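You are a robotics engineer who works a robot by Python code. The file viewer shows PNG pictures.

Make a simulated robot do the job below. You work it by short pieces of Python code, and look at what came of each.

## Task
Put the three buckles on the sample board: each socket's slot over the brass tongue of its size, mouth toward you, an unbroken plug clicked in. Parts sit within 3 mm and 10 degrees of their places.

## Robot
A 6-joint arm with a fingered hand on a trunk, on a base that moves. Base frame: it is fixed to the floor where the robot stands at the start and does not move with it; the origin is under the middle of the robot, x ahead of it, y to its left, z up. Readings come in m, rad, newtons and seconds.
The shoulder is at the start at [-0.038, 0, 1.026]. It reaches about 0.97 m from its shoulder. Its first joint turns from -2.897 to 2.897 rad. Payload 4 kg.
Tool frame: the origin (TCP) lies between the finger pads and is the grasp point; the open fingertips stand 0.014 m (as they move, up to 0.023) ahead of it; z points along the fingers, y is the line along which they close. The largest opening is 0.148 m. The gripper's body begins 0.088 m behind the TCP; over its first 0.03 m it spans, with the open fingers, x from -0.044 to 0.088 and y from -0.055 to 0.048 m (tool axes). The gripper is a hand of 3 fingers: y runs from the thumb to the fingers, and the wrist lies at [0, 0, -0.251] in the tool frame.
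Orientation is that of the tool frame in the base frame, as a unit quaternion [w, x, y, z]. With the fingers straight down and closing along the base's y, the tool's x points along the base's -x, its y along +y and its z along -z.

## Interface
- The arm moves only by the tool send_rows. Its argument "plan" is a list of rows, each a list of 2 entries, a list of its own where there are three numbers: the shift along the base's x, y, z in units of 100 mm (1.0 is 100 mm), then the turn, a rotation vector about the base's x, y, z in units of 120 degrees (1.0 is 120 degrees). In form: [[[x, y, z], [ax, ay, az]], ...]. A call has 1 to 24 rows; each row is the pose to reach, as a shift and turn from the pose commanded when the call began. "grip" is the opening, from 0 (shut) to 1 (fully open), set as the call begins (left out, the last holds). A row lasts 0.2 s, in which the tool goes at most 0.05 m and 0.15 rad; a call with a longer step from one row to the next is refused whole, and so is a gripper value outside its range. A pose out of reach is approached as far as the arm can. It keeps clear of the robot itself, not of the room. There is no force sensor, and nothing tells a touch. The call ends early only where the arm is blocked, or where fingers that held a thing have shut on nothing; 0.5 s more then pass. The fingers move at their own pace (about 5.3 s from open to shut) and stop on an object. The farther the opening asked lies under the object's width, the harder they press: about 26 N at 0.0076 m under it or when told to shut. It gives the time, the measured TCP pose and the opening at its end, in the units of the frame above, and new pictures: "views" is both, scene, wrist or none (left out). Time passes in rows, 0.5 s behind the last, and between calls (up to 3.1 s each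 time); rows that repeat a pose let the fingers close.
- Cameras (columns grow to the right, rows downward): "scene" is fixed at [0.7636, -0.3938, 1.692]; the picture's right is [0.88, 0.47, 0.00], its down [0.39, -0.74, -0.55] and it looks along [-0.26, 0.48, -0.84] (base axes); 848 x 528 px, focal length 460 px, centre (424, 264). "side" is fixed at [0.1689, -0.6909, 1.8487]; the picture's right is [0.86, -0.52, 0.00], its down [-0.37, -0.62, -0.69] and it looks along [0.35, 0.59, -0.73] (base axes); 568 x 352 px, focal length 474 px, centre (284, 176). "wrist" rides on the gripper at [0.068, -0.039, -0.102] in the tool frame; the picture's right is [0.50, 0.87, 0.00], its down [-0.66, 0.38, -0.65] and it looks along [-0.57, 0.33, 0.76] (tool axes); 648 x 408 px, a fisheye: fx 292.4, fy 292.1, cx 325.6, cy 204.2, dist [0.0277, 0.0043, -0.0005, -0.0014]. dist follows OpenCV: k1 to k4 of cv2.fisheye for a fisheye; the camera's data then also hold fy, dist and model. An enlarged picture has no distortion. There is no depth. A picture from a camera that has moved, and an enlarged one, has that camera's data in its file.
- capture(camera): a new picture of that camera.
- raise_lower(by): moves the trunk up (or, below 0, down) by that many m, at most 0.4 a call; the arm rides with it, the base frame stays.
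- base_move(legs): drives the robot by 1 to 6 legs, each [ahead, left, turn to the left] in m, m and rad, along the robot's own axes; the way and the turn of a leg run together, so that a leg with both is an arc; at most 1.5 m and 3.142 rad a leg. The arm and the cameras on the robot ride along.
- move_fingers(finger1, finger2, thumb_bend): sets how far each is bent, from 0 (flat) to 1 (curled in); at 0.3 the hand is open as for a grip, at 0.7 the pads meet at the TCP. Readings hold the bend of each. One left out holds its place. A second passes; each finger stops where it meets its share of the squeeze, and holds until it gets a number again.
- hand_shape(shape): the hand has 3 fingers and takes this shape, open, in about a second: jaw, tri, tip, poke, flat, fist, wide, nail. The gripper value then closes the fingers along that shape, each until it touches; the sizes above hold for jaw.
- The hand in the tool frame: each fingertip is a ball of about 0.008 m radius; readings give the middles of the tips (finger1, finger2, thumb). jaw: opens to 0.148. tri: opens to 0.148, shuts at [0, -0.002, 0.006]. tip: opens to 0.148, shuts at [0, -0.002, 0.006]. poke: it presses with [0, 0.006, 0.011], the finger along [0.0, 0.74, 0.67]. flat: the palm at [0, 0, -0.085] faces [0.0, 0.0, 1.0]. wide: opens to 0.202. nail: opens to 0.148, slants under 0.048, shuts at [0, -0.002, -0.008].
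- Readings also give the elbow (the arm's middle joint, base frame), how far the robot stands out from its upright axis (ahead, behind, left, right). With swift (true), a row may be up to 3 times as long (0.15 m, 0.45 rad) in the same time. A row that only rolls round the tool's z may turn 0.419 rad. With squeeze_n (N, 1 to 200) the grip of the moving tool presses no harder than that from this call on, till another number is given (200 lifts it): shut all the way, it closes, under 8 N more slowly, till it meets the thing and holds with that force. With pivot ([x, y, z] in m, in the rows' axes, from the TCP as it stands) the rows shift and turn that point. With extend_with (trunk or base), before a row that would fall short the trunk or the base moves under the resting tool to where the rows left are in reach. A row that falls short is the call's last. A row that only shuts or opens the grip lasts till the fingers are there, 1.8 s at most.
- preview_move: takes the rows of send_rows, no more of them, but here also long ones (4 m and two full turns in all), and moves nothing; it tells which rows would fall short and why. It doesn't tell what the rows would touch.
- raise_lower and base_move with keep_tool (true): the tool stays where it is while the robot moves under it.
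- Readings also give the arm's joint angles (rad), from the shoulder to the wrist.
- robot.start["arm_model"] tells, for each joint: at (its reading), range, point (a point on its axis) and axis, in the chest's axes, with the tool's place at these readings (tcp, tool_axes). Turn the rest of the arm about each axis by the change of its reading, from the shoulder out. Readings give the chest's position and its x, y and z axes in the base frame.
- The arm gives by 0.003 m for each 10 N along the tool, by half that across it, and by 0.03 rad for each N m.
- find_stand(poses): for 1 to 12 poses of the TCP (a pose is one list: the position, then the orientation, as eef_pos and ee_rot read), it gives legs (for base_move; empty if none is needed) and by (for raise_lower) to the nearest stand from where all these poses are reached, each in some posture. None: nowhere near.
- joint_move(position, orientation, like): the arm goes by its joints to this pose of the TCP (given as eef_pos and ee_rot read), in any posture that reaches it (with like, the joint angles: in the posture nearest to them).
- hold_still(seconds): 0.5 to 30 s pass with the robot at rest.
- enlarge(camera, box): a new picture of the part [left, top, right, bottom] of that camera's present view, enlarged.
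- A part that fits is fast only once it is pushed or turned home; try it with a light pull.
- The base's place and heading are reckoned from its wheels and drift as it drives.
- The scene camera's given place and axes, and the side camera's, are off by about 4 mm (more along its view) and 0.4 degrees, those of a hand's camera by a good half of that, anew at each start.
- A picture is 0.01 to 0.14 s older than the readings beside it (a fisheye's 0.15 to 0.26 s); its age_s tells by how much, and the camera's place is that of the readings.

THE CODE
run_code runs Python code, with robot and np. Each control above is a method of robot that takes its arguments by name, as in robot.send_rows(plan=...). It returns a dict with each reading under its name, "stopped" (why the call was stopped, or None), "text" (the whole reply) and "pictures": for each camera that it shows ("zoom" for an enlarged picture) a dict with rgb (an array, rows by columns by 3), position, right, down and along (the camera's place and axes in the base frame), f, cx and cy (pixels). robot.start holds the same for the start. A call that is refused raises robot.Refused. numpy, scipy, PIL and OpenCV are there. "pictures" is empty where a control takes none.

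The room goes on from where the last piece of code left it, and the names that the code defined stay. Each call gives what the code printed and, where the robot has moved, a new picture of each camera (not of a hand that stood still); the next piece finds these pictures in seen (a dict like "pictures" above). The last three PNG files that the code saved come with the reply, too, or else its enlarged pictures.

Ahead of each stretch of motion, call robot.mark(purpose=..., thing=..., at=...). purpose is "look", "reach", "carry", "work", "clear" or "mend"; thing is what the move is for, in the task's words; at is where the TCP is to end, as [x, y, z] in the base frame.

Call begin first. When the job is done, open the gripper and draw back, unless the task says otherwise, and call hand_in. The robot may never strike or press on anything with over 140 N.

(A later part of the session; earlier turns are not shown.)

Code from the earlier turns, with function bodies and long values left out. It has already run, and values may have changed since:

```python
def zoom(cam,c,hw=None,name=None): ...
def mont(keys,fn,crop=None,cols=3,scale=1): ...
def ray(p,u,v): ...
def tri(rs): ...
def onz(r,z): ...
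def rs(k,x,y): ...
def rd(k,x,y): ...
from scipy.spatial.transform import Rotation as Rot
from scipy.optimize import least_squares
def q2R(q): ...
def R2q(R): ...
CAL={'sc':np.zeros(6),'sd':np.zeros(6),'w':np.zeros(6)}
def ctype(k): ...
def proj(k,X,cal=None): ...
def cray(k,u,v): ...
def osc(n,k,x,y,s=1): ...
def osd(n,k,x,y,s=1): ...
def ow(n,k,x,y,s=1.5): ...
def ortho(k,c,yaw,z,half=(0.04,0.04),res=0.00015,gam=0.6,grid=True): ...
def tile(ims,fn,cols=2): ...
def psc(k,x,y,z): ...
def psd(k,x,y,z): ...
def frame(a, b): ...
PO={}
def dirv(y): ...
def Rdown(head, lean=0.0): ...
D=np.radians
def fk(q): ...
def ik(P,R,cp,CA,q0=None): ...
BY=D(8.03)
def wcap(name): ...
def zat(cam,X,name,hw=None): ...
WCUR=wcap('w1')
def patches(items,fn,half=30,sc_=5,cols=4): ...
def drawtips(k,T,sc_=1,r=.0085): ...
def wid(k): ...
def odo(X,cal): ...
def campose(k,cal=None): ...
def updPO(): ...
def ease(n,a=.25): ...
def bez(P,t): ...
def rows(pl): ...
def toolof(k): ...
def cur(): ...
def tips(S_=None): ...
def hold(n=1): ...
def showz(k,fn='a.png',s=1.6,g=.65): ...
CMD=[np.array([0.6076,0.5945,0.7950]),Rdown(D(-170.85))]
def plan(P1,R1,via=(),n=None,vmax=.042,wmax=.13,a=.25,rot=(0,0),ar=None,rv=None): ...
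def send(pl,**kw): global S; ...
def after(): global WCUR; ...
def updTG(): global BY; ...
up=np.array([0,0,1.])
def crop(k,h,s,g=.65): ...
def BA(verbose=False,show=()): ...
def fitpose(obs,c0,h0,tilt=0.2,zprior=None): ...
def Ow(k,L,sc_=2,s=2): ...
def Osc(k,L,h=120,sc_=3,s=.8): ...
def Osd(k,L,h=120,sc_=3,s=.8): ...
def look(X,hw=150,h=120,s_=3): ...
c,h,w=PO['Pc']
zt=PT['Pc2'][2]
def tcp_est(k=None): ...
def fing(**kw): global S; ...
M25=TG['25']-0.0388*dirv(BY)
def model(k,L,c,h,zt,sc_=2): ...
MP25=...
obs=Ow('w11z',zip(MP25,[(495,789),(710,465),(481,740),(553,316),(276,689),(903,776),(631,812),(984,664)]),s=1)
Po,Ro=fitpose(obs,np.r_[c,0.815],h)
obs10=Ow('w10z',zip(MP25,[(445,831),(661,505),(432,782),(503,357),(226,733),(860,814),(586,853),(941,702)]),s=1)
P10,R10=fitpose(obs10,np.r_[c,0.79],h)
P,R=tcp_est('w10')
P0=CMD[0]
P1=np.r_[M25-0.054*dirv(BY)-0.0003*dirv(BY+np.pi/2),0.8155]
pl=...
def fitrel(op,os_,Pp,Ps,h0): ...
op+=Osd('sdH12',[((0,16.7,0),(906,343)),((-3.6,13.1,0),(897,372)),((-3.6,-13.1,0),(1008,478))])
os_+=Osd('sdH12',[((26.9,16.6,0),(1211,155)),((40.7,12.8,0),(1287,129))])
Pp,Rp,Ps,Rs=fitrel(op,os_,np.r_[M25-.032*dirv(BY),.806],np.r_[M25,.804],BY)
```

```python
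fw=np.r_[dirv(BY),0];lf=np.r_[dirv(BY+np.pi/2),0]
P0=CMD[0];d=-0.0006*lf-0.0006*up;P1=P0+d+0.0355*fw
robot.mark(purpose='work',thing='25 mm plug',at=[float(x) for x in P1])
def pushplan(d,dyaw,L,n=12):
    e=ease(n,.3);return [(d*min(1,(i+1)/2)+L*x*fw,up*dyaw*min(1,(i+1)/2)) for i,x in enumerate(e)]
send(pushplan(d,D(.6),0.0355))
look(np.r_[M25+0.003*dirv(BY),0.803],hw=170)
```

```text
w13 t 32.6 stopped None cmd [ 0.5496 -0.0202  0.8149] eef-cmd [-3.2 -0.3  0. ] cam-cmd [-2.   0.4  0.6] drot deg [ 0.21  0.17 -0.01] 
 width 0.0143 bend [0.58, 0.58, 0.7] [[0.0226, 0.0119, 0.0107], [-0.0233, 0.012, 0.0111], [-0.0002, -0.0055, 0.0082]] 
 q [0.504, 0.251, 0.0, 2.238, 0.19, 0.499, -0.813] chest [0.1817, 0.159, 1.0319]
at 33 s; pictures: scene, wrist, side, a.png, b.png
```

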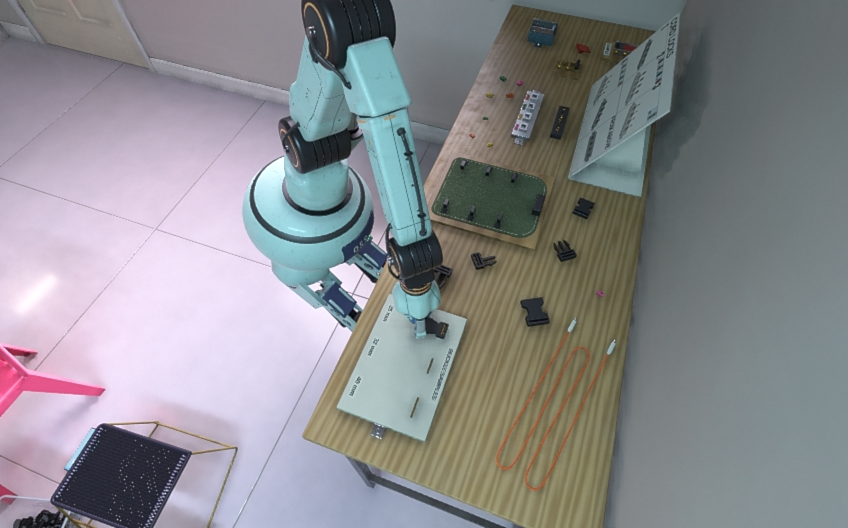

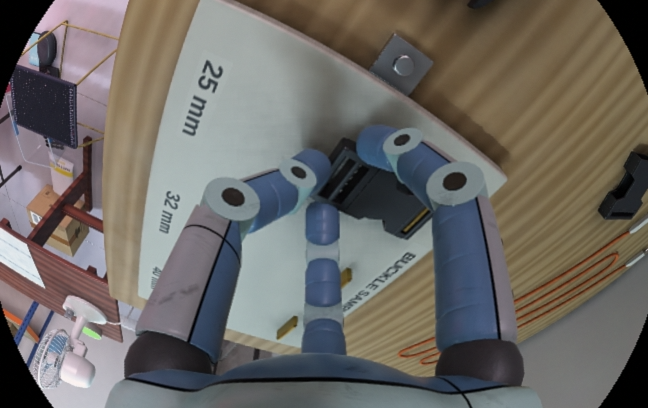

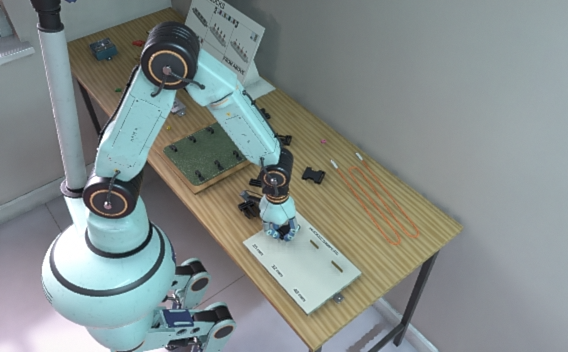

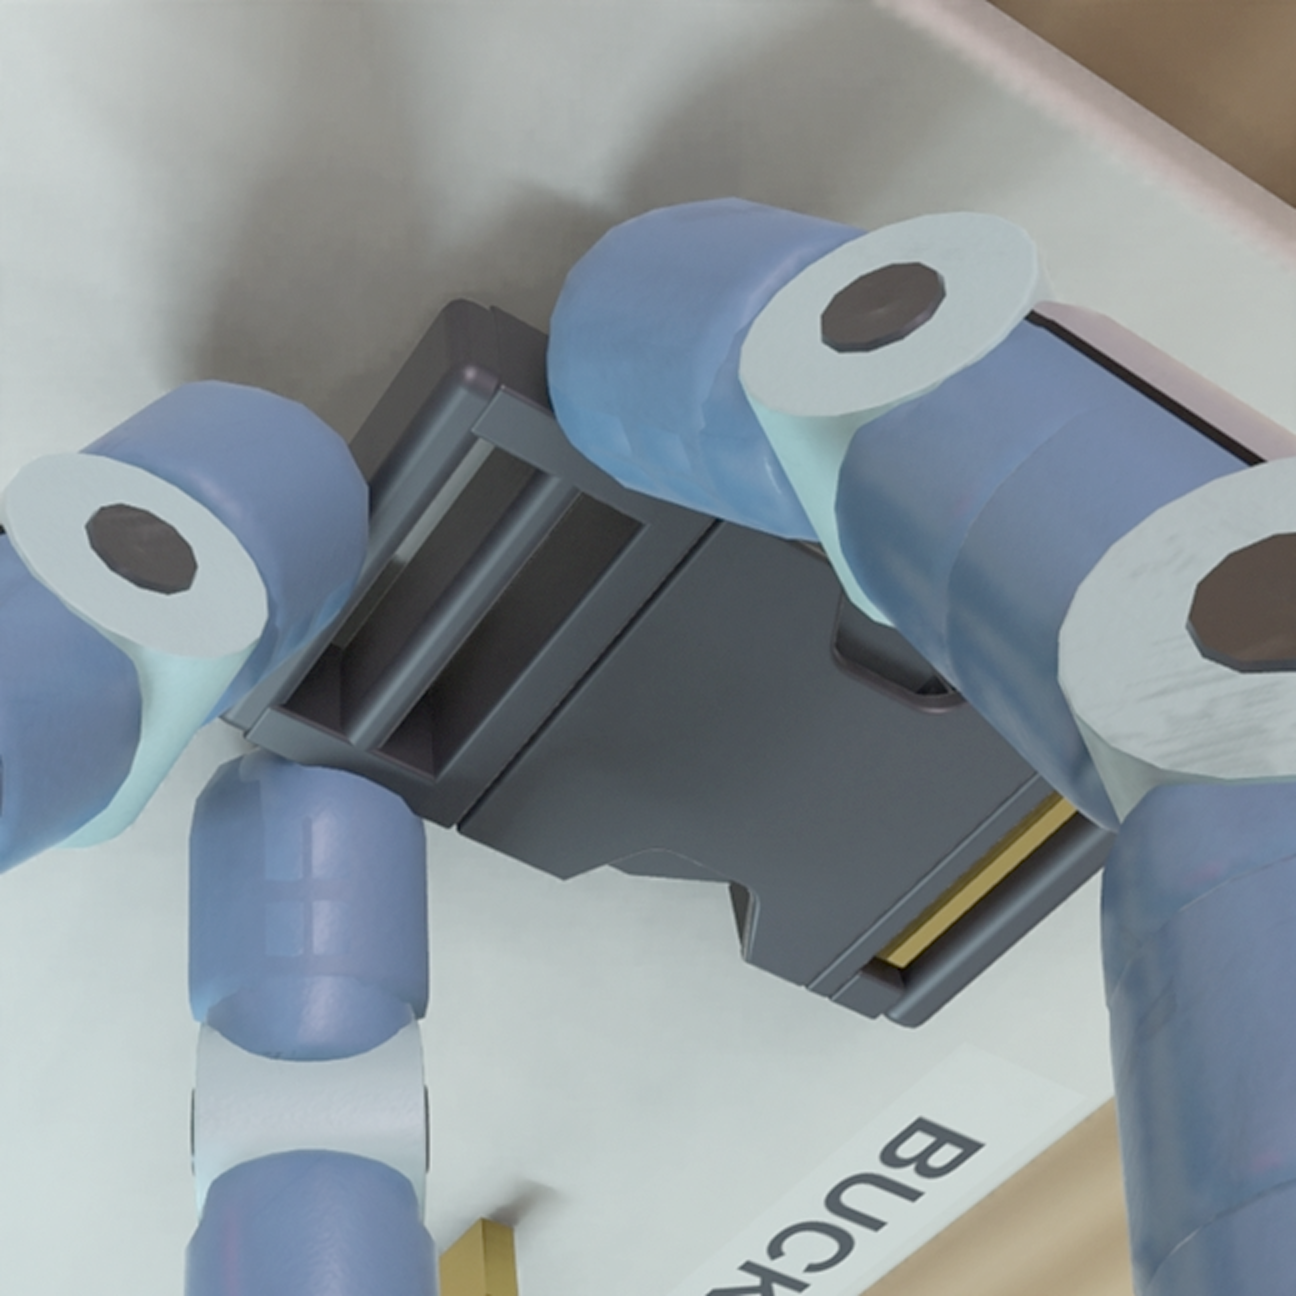

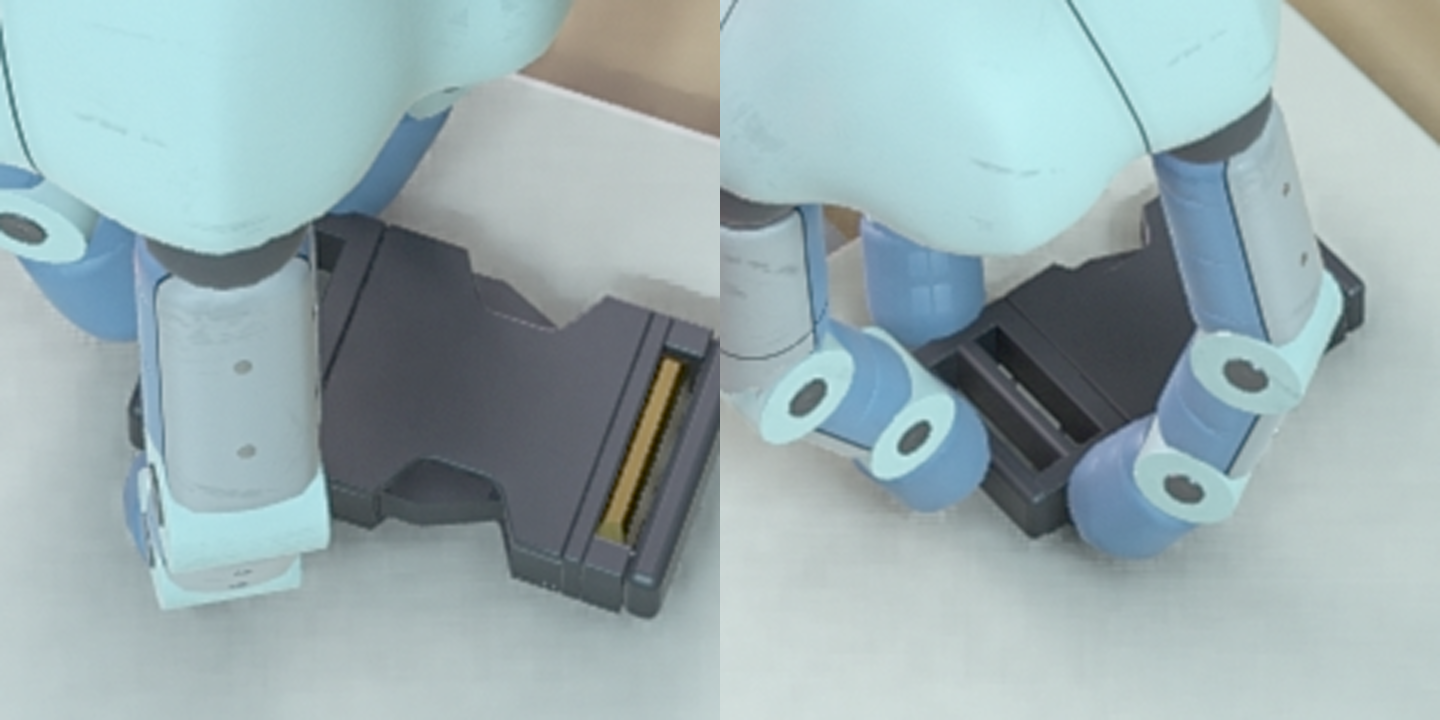

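```python
tile([ortho(k,M25+0.01*dirv(BY),BY,z,(.025,.02),.00007) for z in (0.8042,0.8022) for k in ['w13z','scH13']],'a.png')
tile([ortho('scH12',M25-0.01*dirv(BY),BY,0.8027,(.025,.02),.00007),ortho('w12z',M25-0.01*dirv(BY),BY,0.8042,(.025,.02),.00007)],'b.png')
```

```text
at 33 s; pictures: a.png, b.png
```

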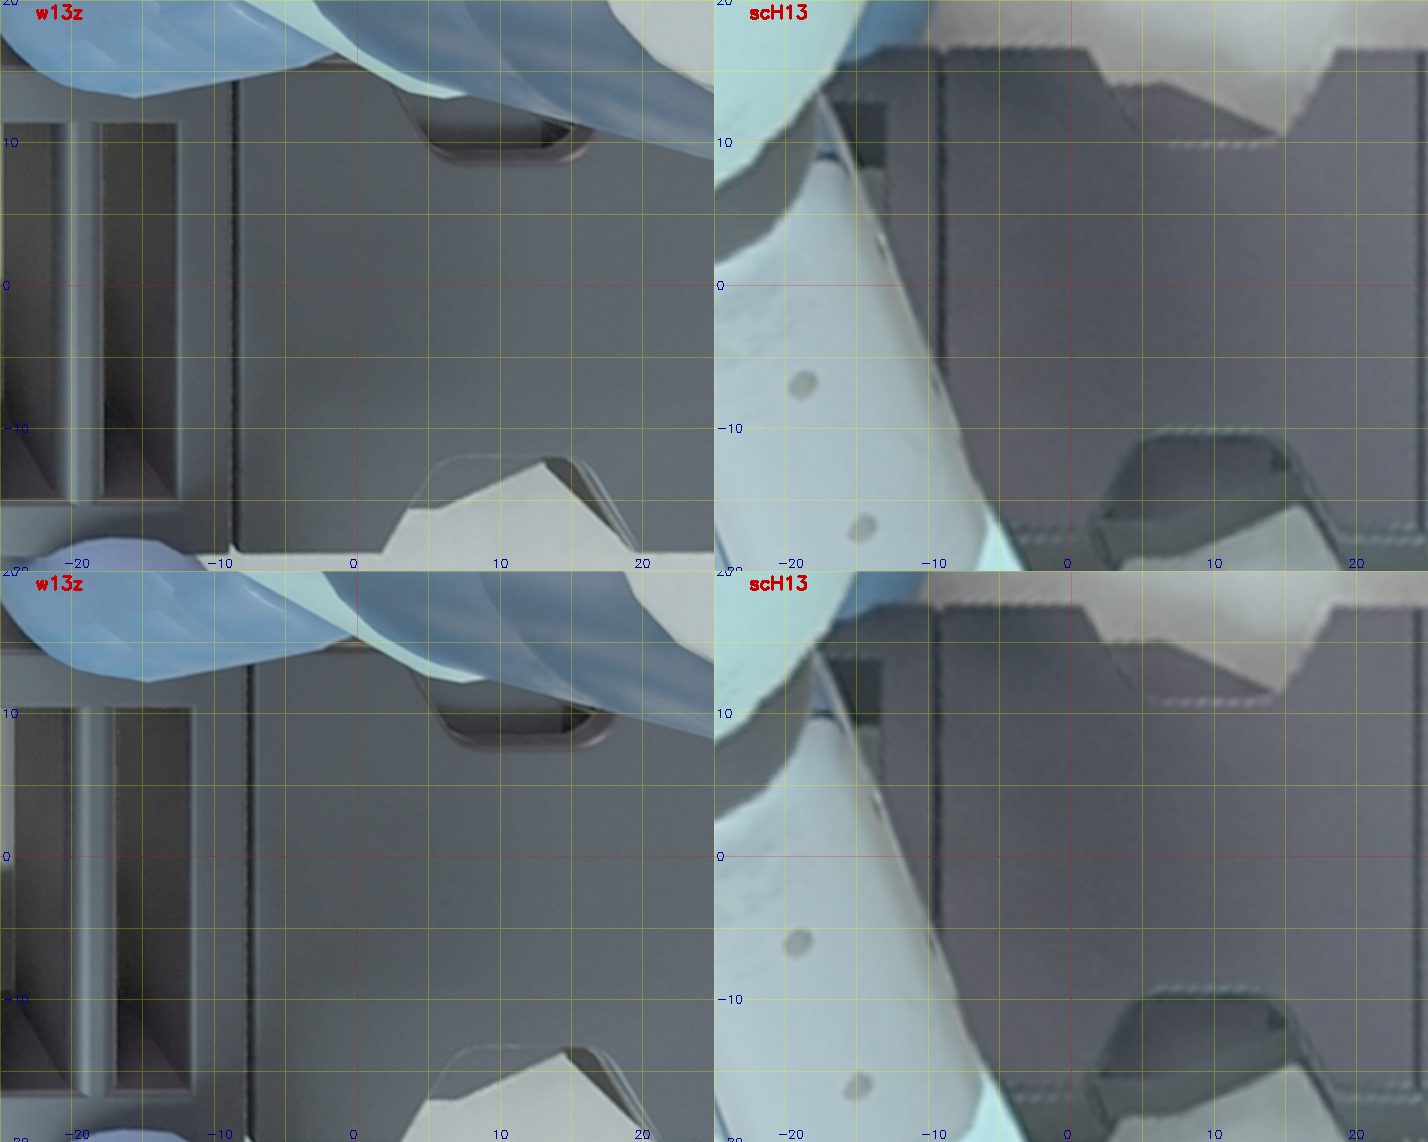

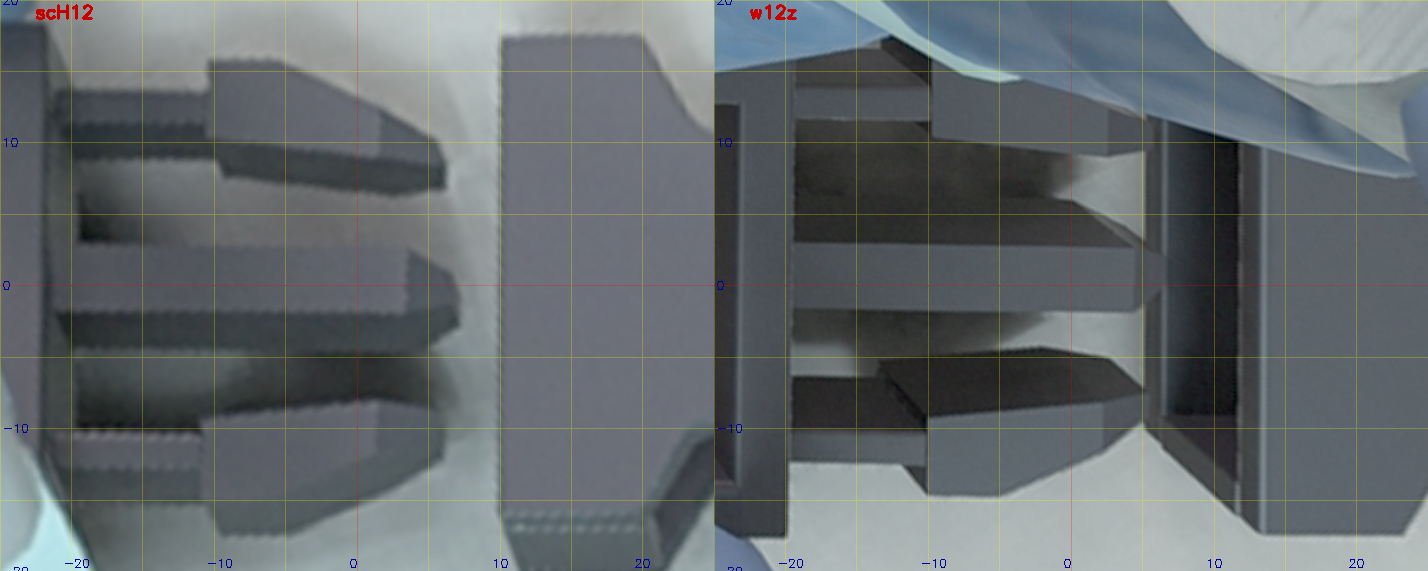

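```python
robot.mark(purpose='work',thing='25 mm plug',at=[float(x) for x in CMD[0]-0.0068*fw])
send(plan(CMD[0]-0.0068*fw,CMD[1],n=4,a=.4))
look(np.r_[M25+0.003*dirv(BY),0.803],hw=170)
```

```text
w14 t 33.7 stopped None cmd [ 0.5428 -0.0212  0.8149] eef-cmd [-0.   0.6 -1. ] cam-cmd [-0.9  1.5  1.7] drot deg [0.03 0.07 0.02] 
 width 0.0133 bend [0.58, 0.58, 0.76] [[0.0231, 0.0145, 0.0113], [-0.0246, 0.0157, 0.0118], [-0.0011, -0.0008, 0.0082]] 
 q [0.511, 0.244, 0.0, 2.253, 0.199, 0.49, -0.831] chest [0.1832, 0.1595, 1.031]
at 34 s; pictures: scene, wrist, side, a.png, b.png
```

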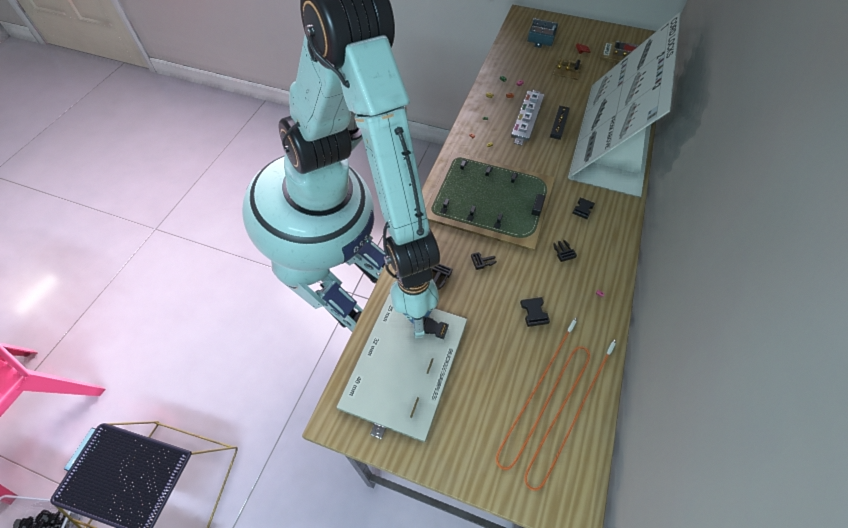

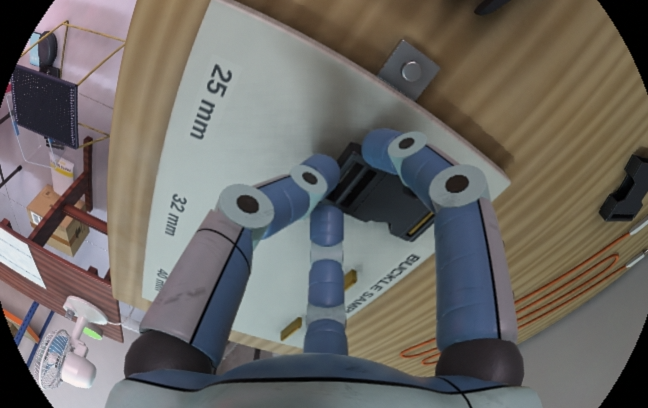

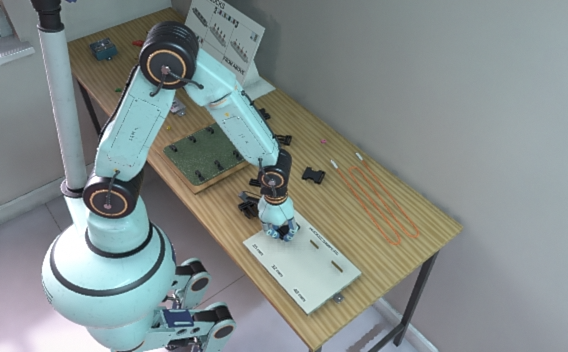

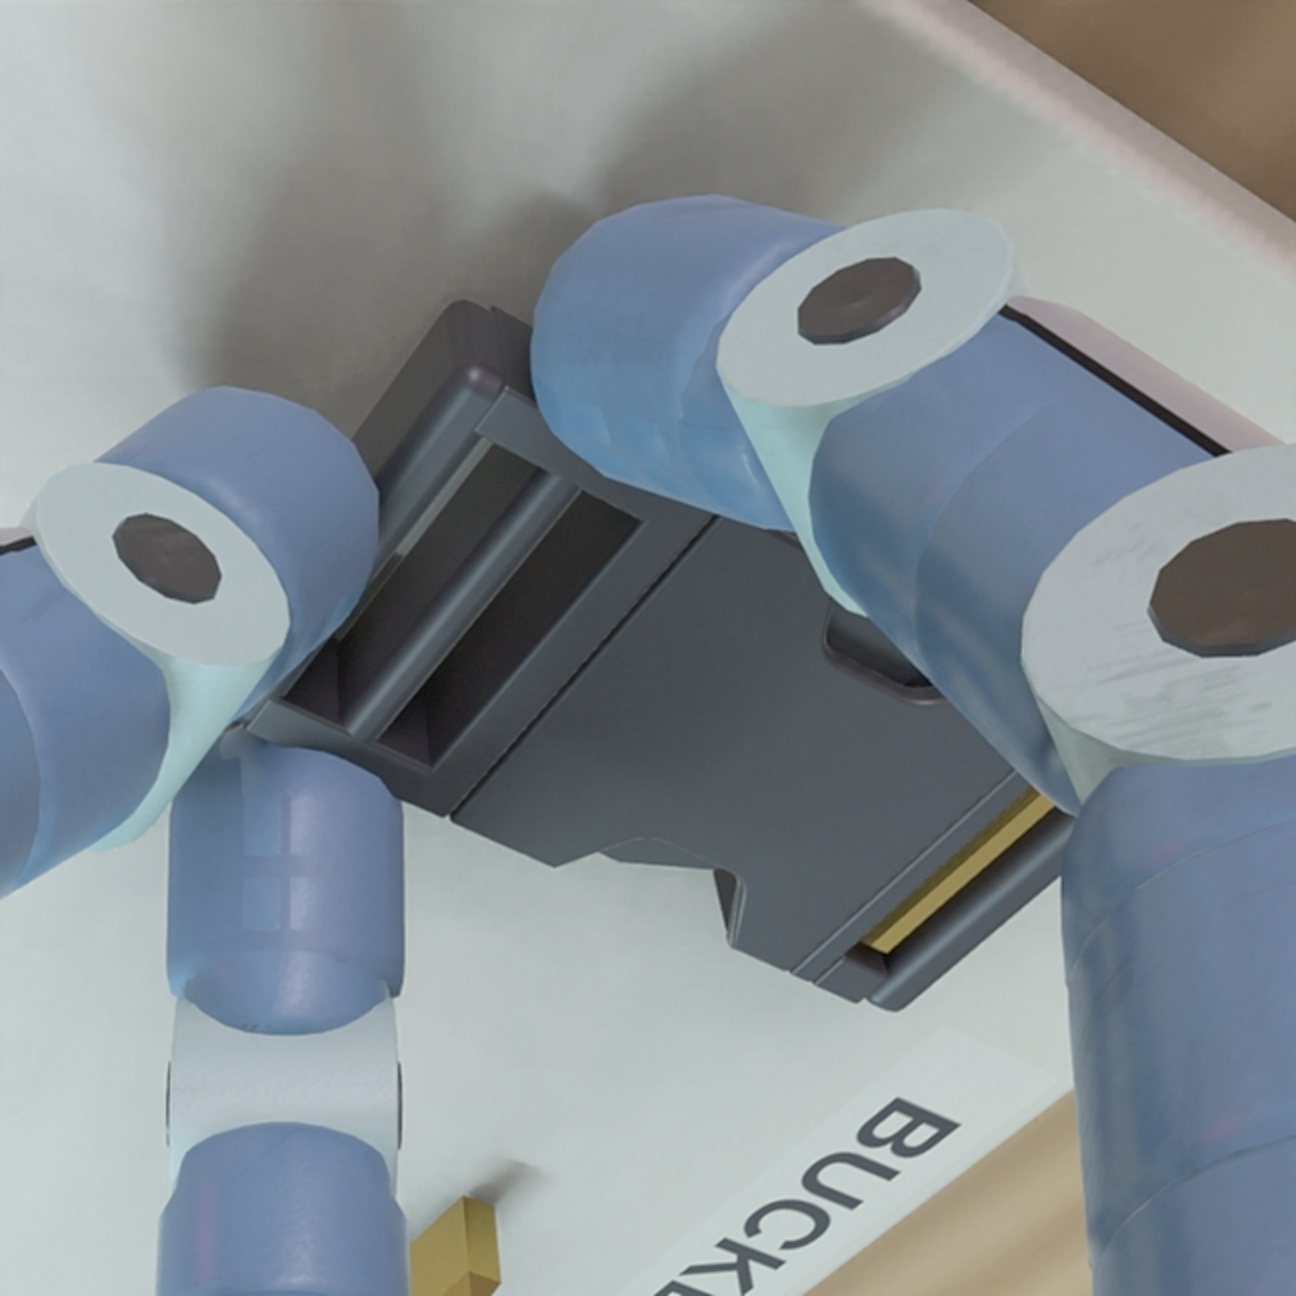

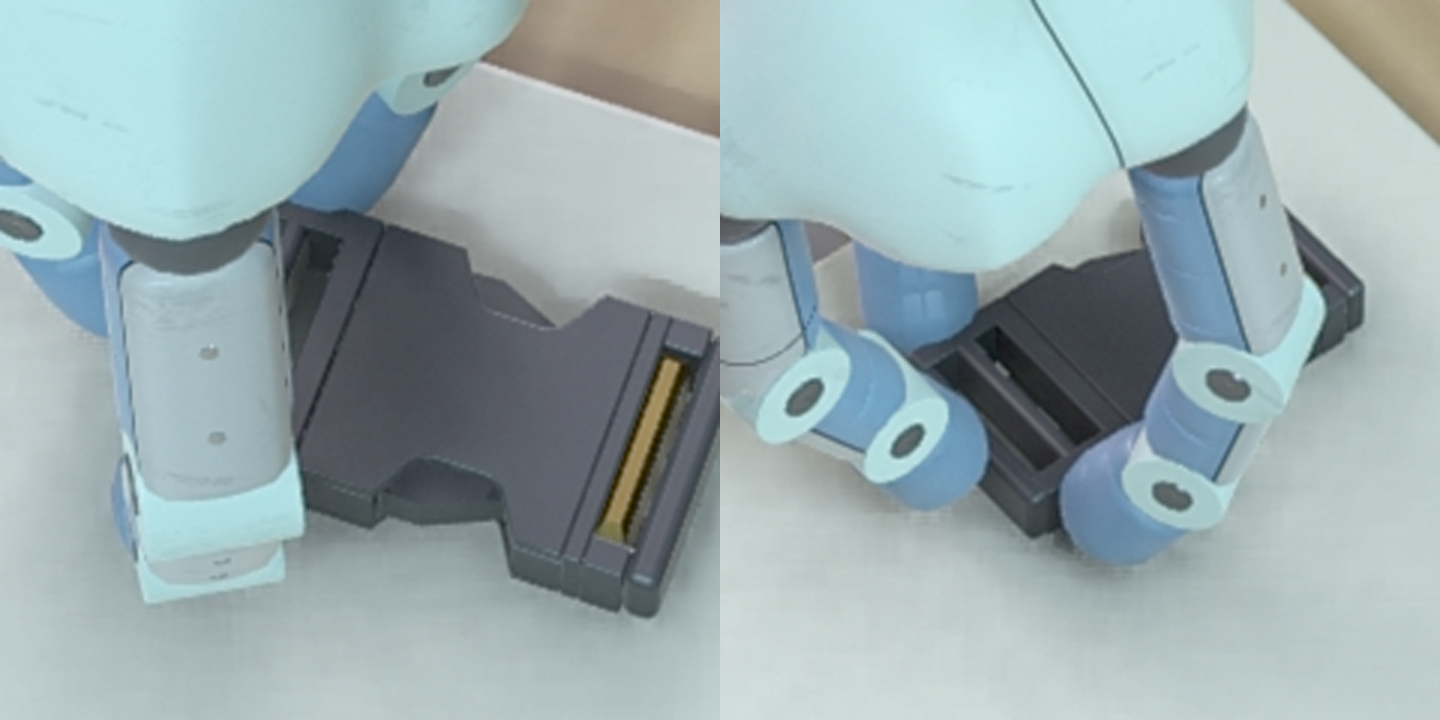

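```python
fing(thumb_bend=0.66)
look(np.r_[M25+0.003*dirv(BY),0.803],hw=170)
```

```text
w15 t 34.5 stopped None cmd [ 0.5428 -0.0212  0.8149] eef-cmd [ 0.3  0.6 -1.1] cam-cmd [-0.6  1.4  1.7] drot deg [0.02 0.01 0.  ] 
 width 0.0247 bend [0.58, 0.58, 0.69] [[0.0232, 0.0145, 0.0104], [-0.0245, 0.015, 0.0109], [0.0001, -0.0193, 0.0112]] 
 q [0.513, 0.244, 0.0, 2.253, 0.201, 0.489, -0.831] chest [0.1834, 0.1595, 1.0311]
at 35 s; pictures: scene, wrist, side, a.png, b.png
```

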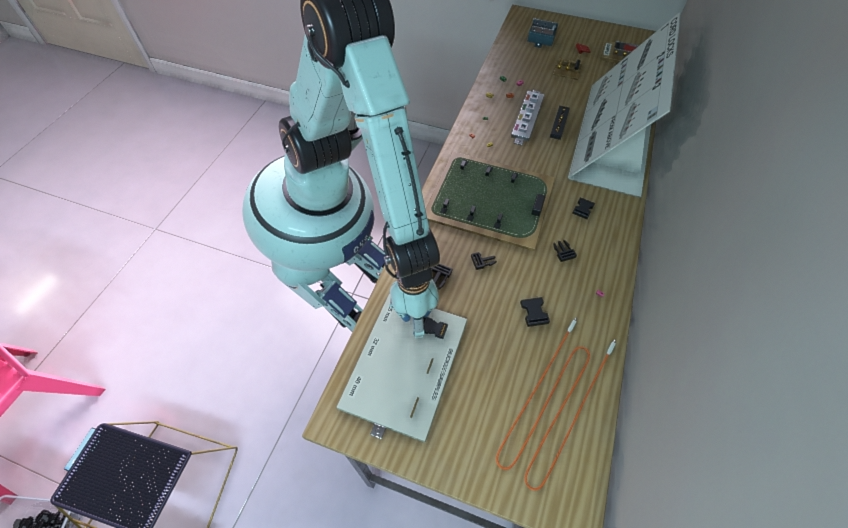

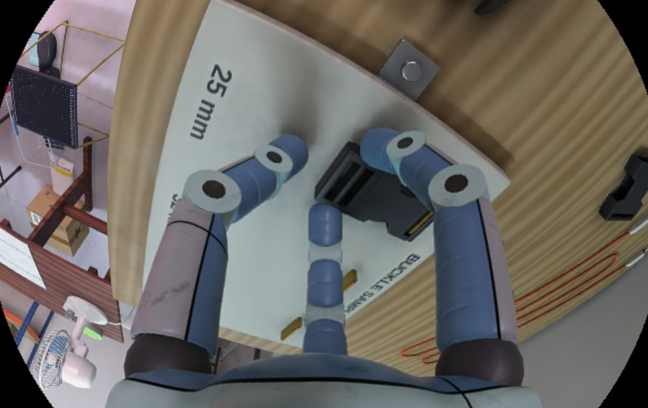

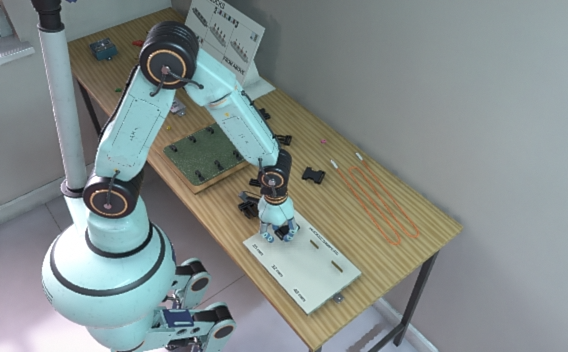

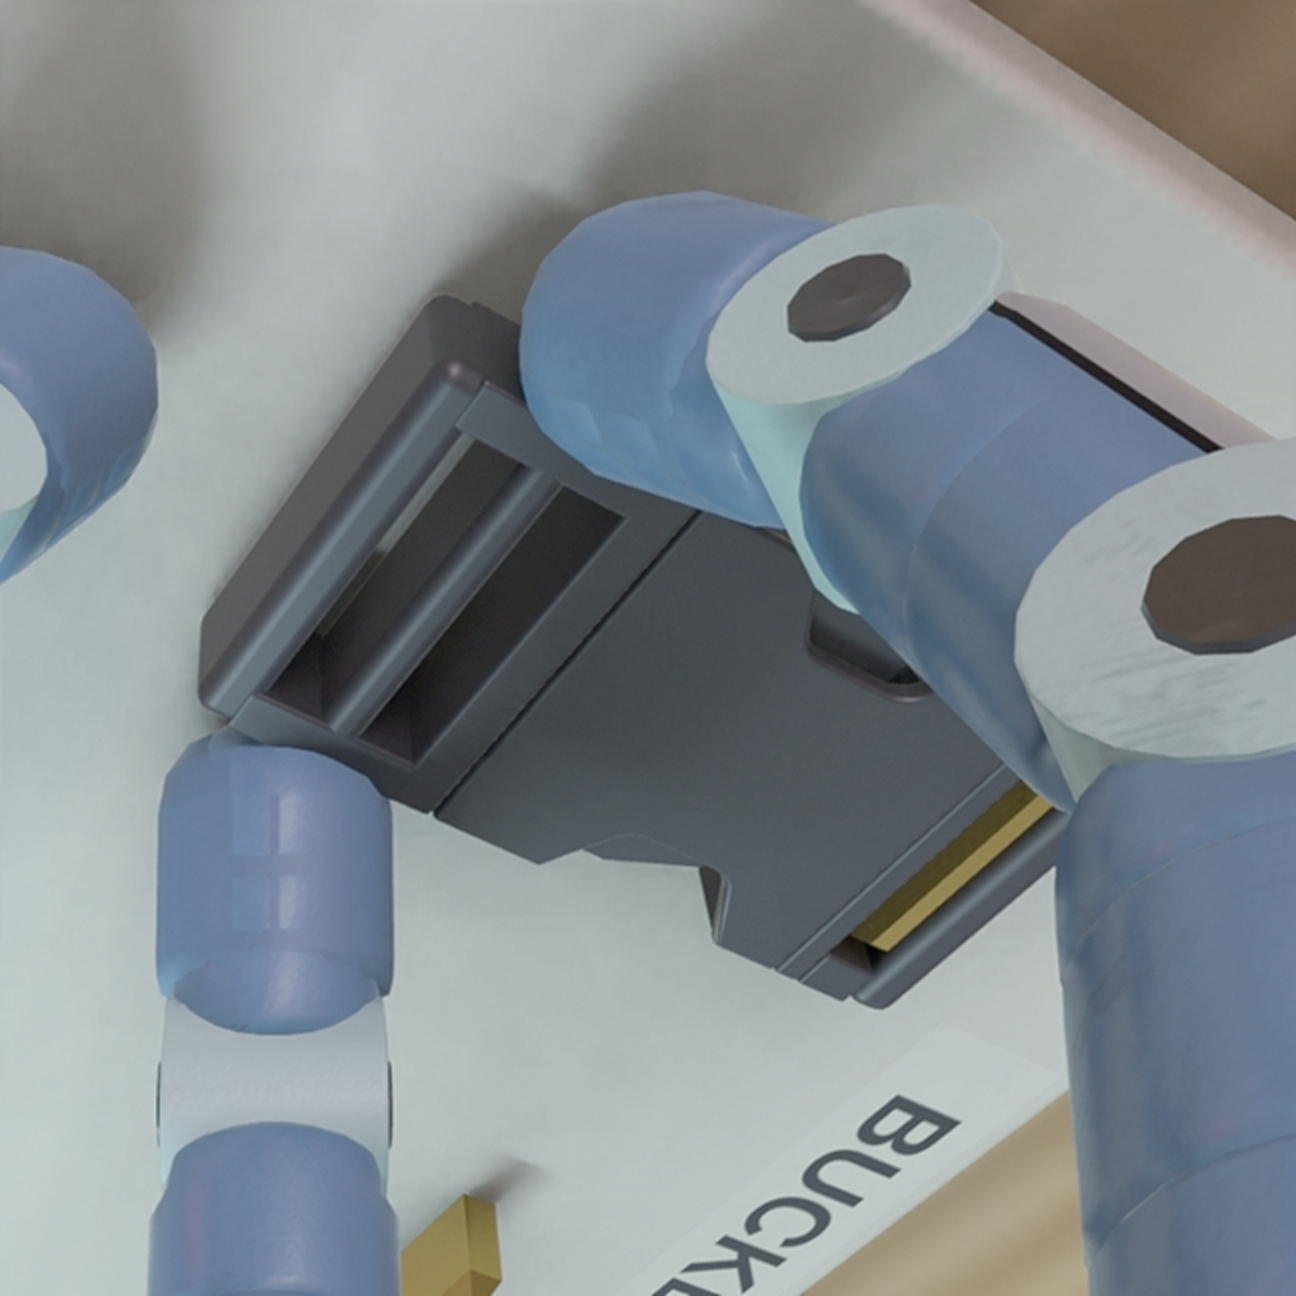

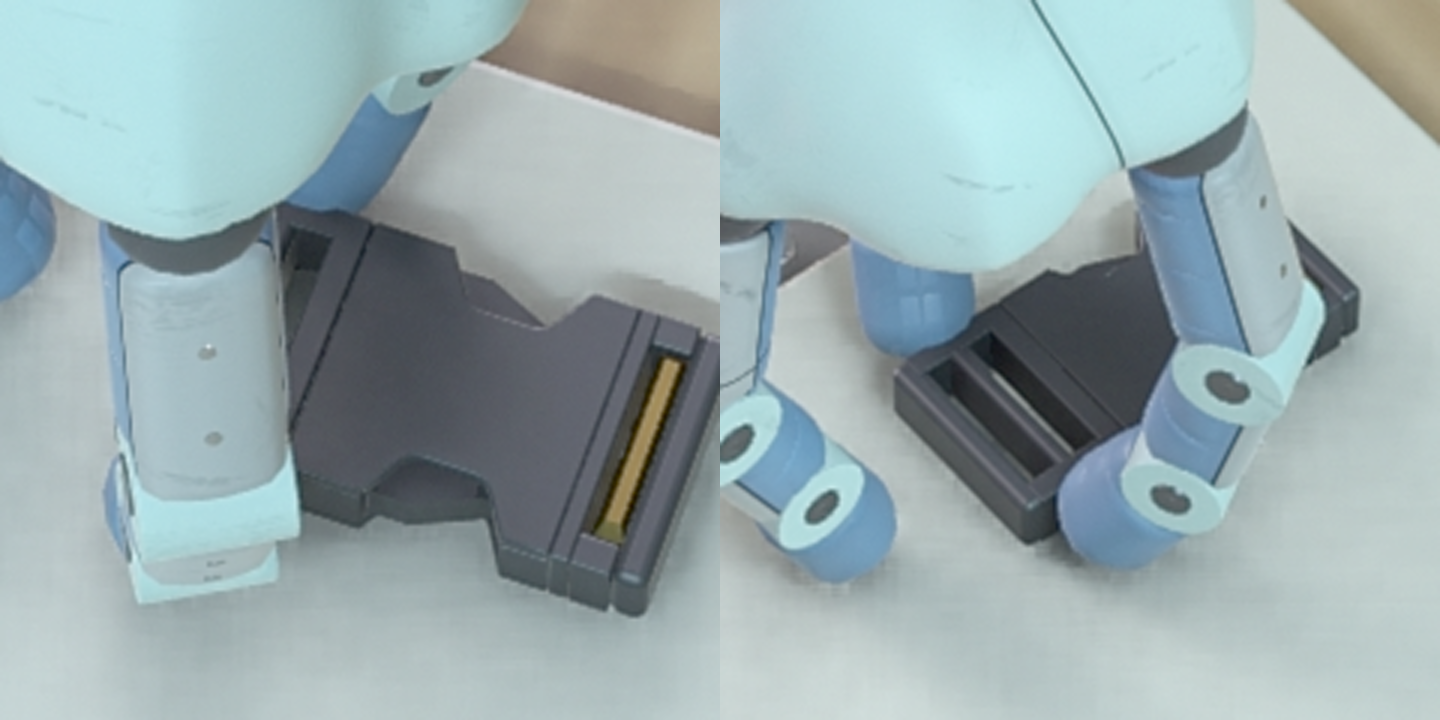

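```python
robot.mark(purpose='clear',thing='25 mm plug',at=[float(x) for x in CMD[0]])
send(hold(1),grip=0.365)
look(np.r_[M25+0.003*dirv(BY),0.803],hw=170)
c,h,w=PO['Sa'];print(c,np.degrees(h),w)
Pg=np.r_[c+0.009*dirv(h),0.7948];Ph=Pg+0.025*up;P0=CMD[0]
pl=plan(Ph,Rdown(h),via=[P0+.06*up,P0+.11*up,Ph+.08*up,Ph+.04*up],rot=(3,6),a=.3,ar=.15)
print(np.round([np.r_[P0+d,r[2]] for d,r in pl],3));print(robot.preview_move(plan=rows(pl))['text'])
```

```text
w16 t 36.0 stopped None cmd [ 0.5428 -0.0212  0.8149] eef-cmd [-0.   0.6 -1. ] cam-cmd [-1.   1.4  1.8] drot deg [0.02 0.03 0.  ] 
 width 0.0541 bend [0.55, 0.55, 0.55] [[0.0306, 0.0178, 0.0065], [-0.0306, 0.0171, 0.006], [0.0008, -0.0366, 0.0063]] 
 q [0.513, 0.243, 0.0, 2.253, 0.201, 0.489, -0.831] chest [0.1833, 0.1595, 1.0311]
[0.7724 0.4942] -91.9733220054221 0.040470235098820743
[[ 0.543 -0.021  0.817 -0.   ]
 [ 0.543 -0.021  0.825 -0.   ]
 [ 0.544 -0.019  0.838 -0.   ]
 [ 0.548 -0.011  0.853 -0.03 ]
 [ 0.555  0.007  0.866 -0.122]
 [ 0.566  0.031  0.876 -0.259]
 [ 0.58   0.06   0.883 -0.396]
 [ 0.595  0.093  0.888 -0.532]
 [ 0.61   0.127  0.891 -0.669]
 [ 0.625  0.16   0.892 -0.806]
 [ 0.64   0.194  0.893 -0.943]
 [ 0.655  0.227  0.892 -1.08 ]
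 [ 0.67   0.26   0.891 -1.217]
 [ 0.685  0.294  0.889 -1.354]
 [ 0.701  0.327  0.886 -1.491]
 [ 0.716  0.361  0.882 -1.628]
 [ 0.731  0.394  0.876 -1.719]
 [ 0.744  0.423  0.869 -1.749]
 [ 0.755  0.448  0.862 -1.749]
 [ 0.764  0.467  0.852 -1.749]
 [ 0.77   0.48   0.841 -1.749]
 [ 0.772  0.485  0.83  -1.749]
 [ 0.772  0.485  0.822 -1.749]
 [ 0.772  0.485  0.82  -1.749]]
every row is in reach
fingertips at the last pose, as now bent (base frame): [[0.802, 0.466, 0.814], [0.74, 0.469, 0.814], [0.773, 0.521, 0.814]]
at 36 s; pictures: scene, wrist, side, a.png, b.png
```

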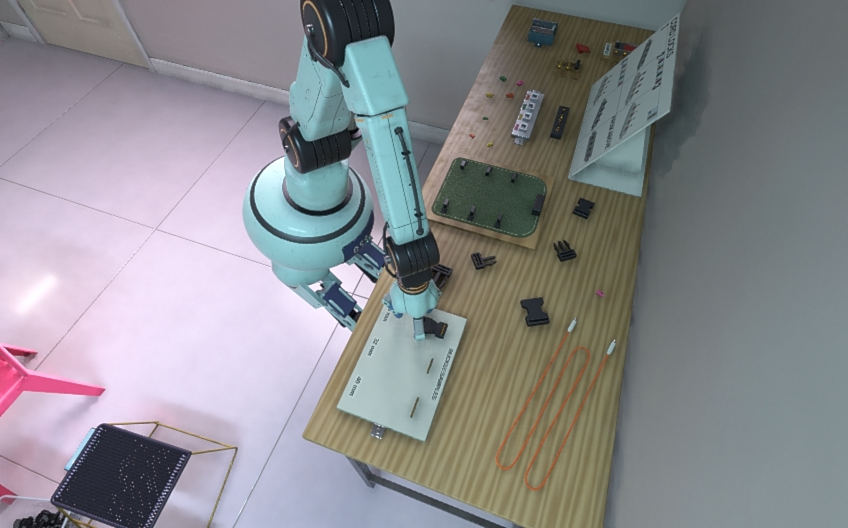

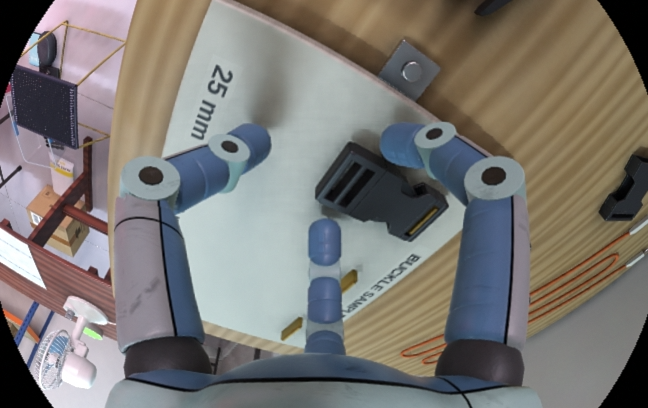

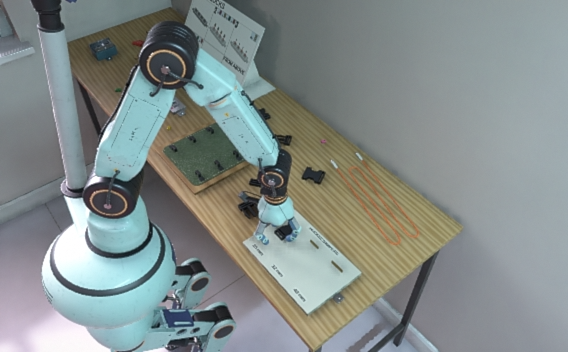

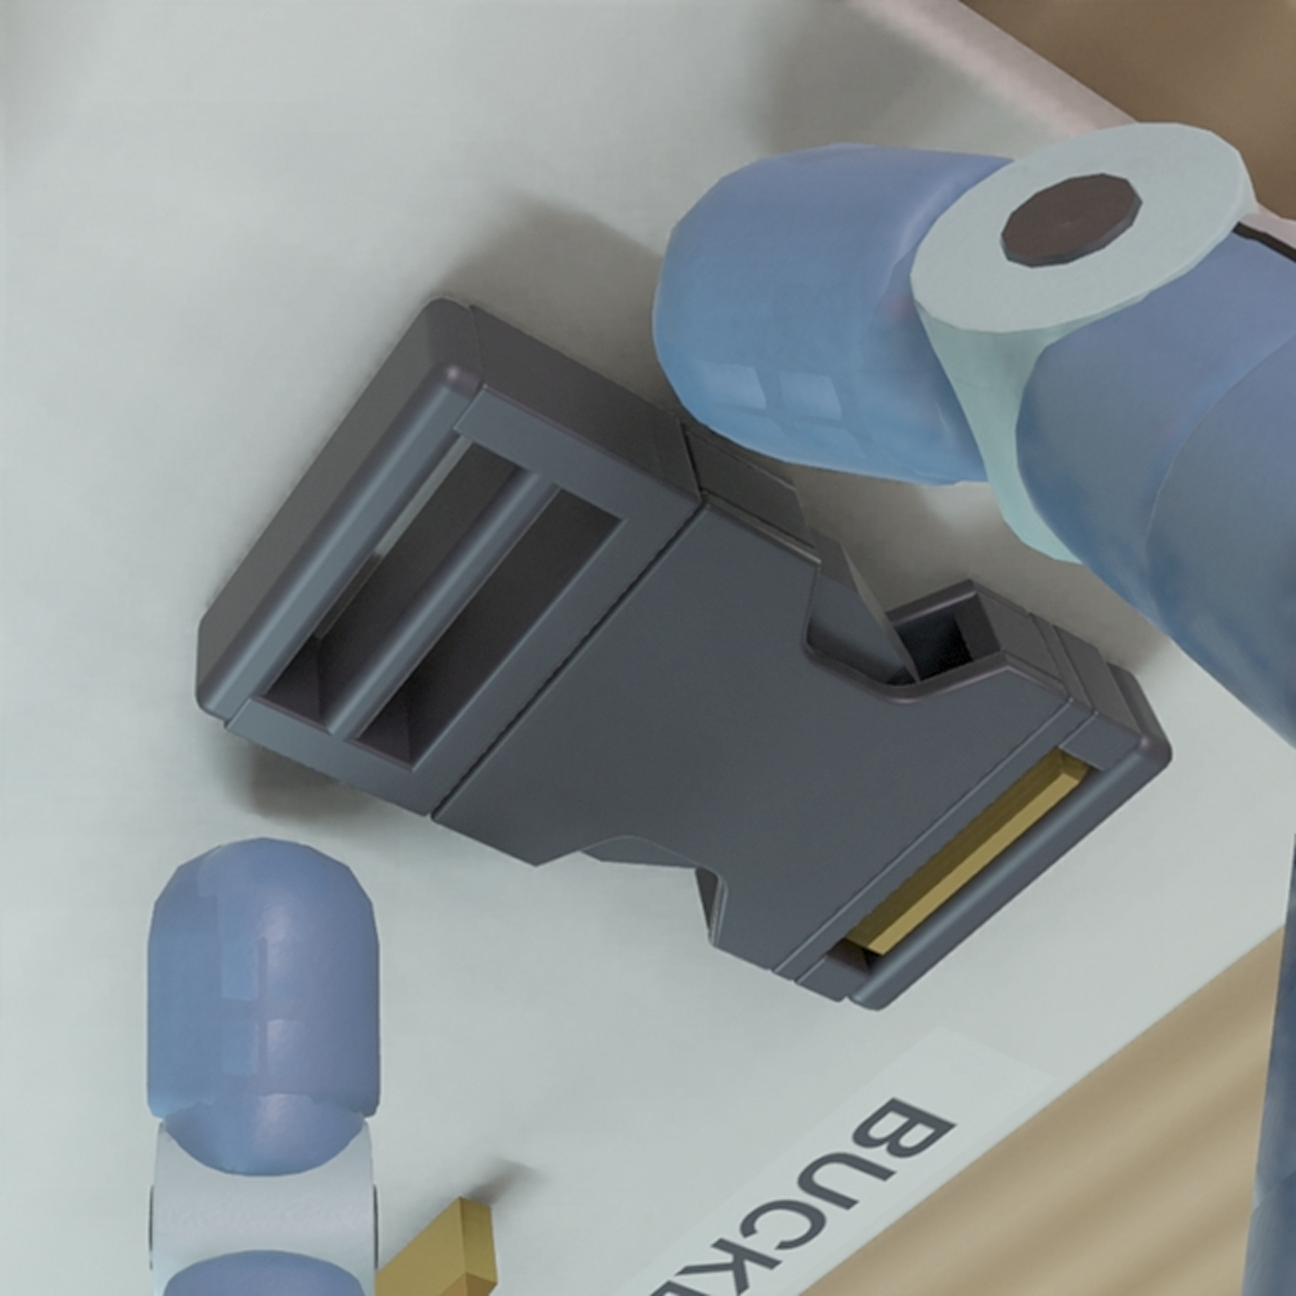

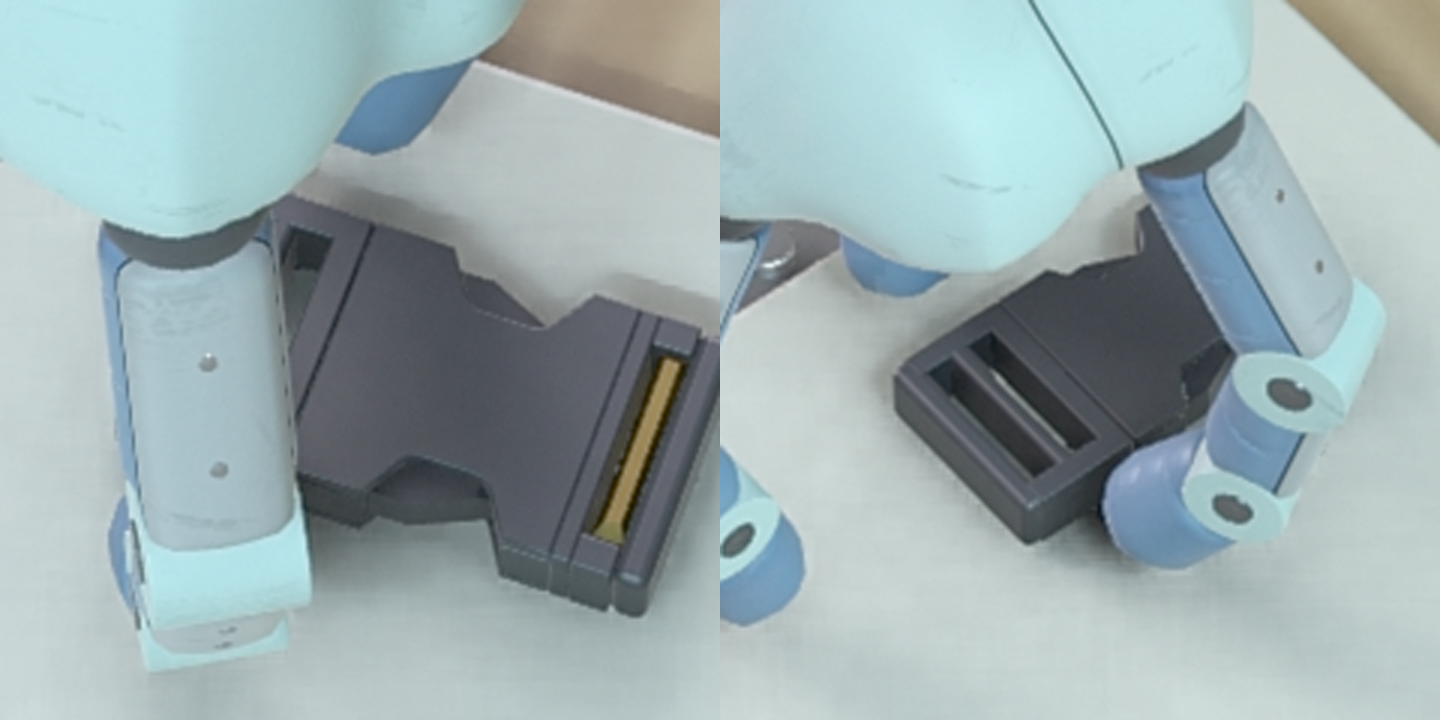

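```python
robot.mark(purpose='reach',thing='32 mm socket',at=[float(x) for x in Pg])
send(pl)
look(np.r_[c+0.02*dirv(h),0.79],hw=160)
tile([ortho(k,c+0.025*dirv(h),h,0.7908,(.035,.025),.0001) for k in [WCUR+'z','w1Sa','scSa','sdSa']],'c.png')
```

```text
w17 t 41.1 stopped None cmd [0.7721 0.4852 0.8198] eef-cmd [0.2 0.6 0.6] cam-cmd [0.3 1.7 0.2] drot deg [ 0.05 -0.18  0.2 ] 
 width 0.0539 bend [0.55, 0.55, 0.55] [[0.0305, 0.0172, 0.0062], [-0.0308, 0.0182, 0.0059], [0.0008, -0.0366, 0.0063]] 
 q [-0.548, 0.799, 0.0, 1.131, -0.113, 1.049, 2.19] chest [0.1833, 0.1595, 1.0311]
at 41 s; pictures: scene, wrist, side, a.png, b.png, c.png
```

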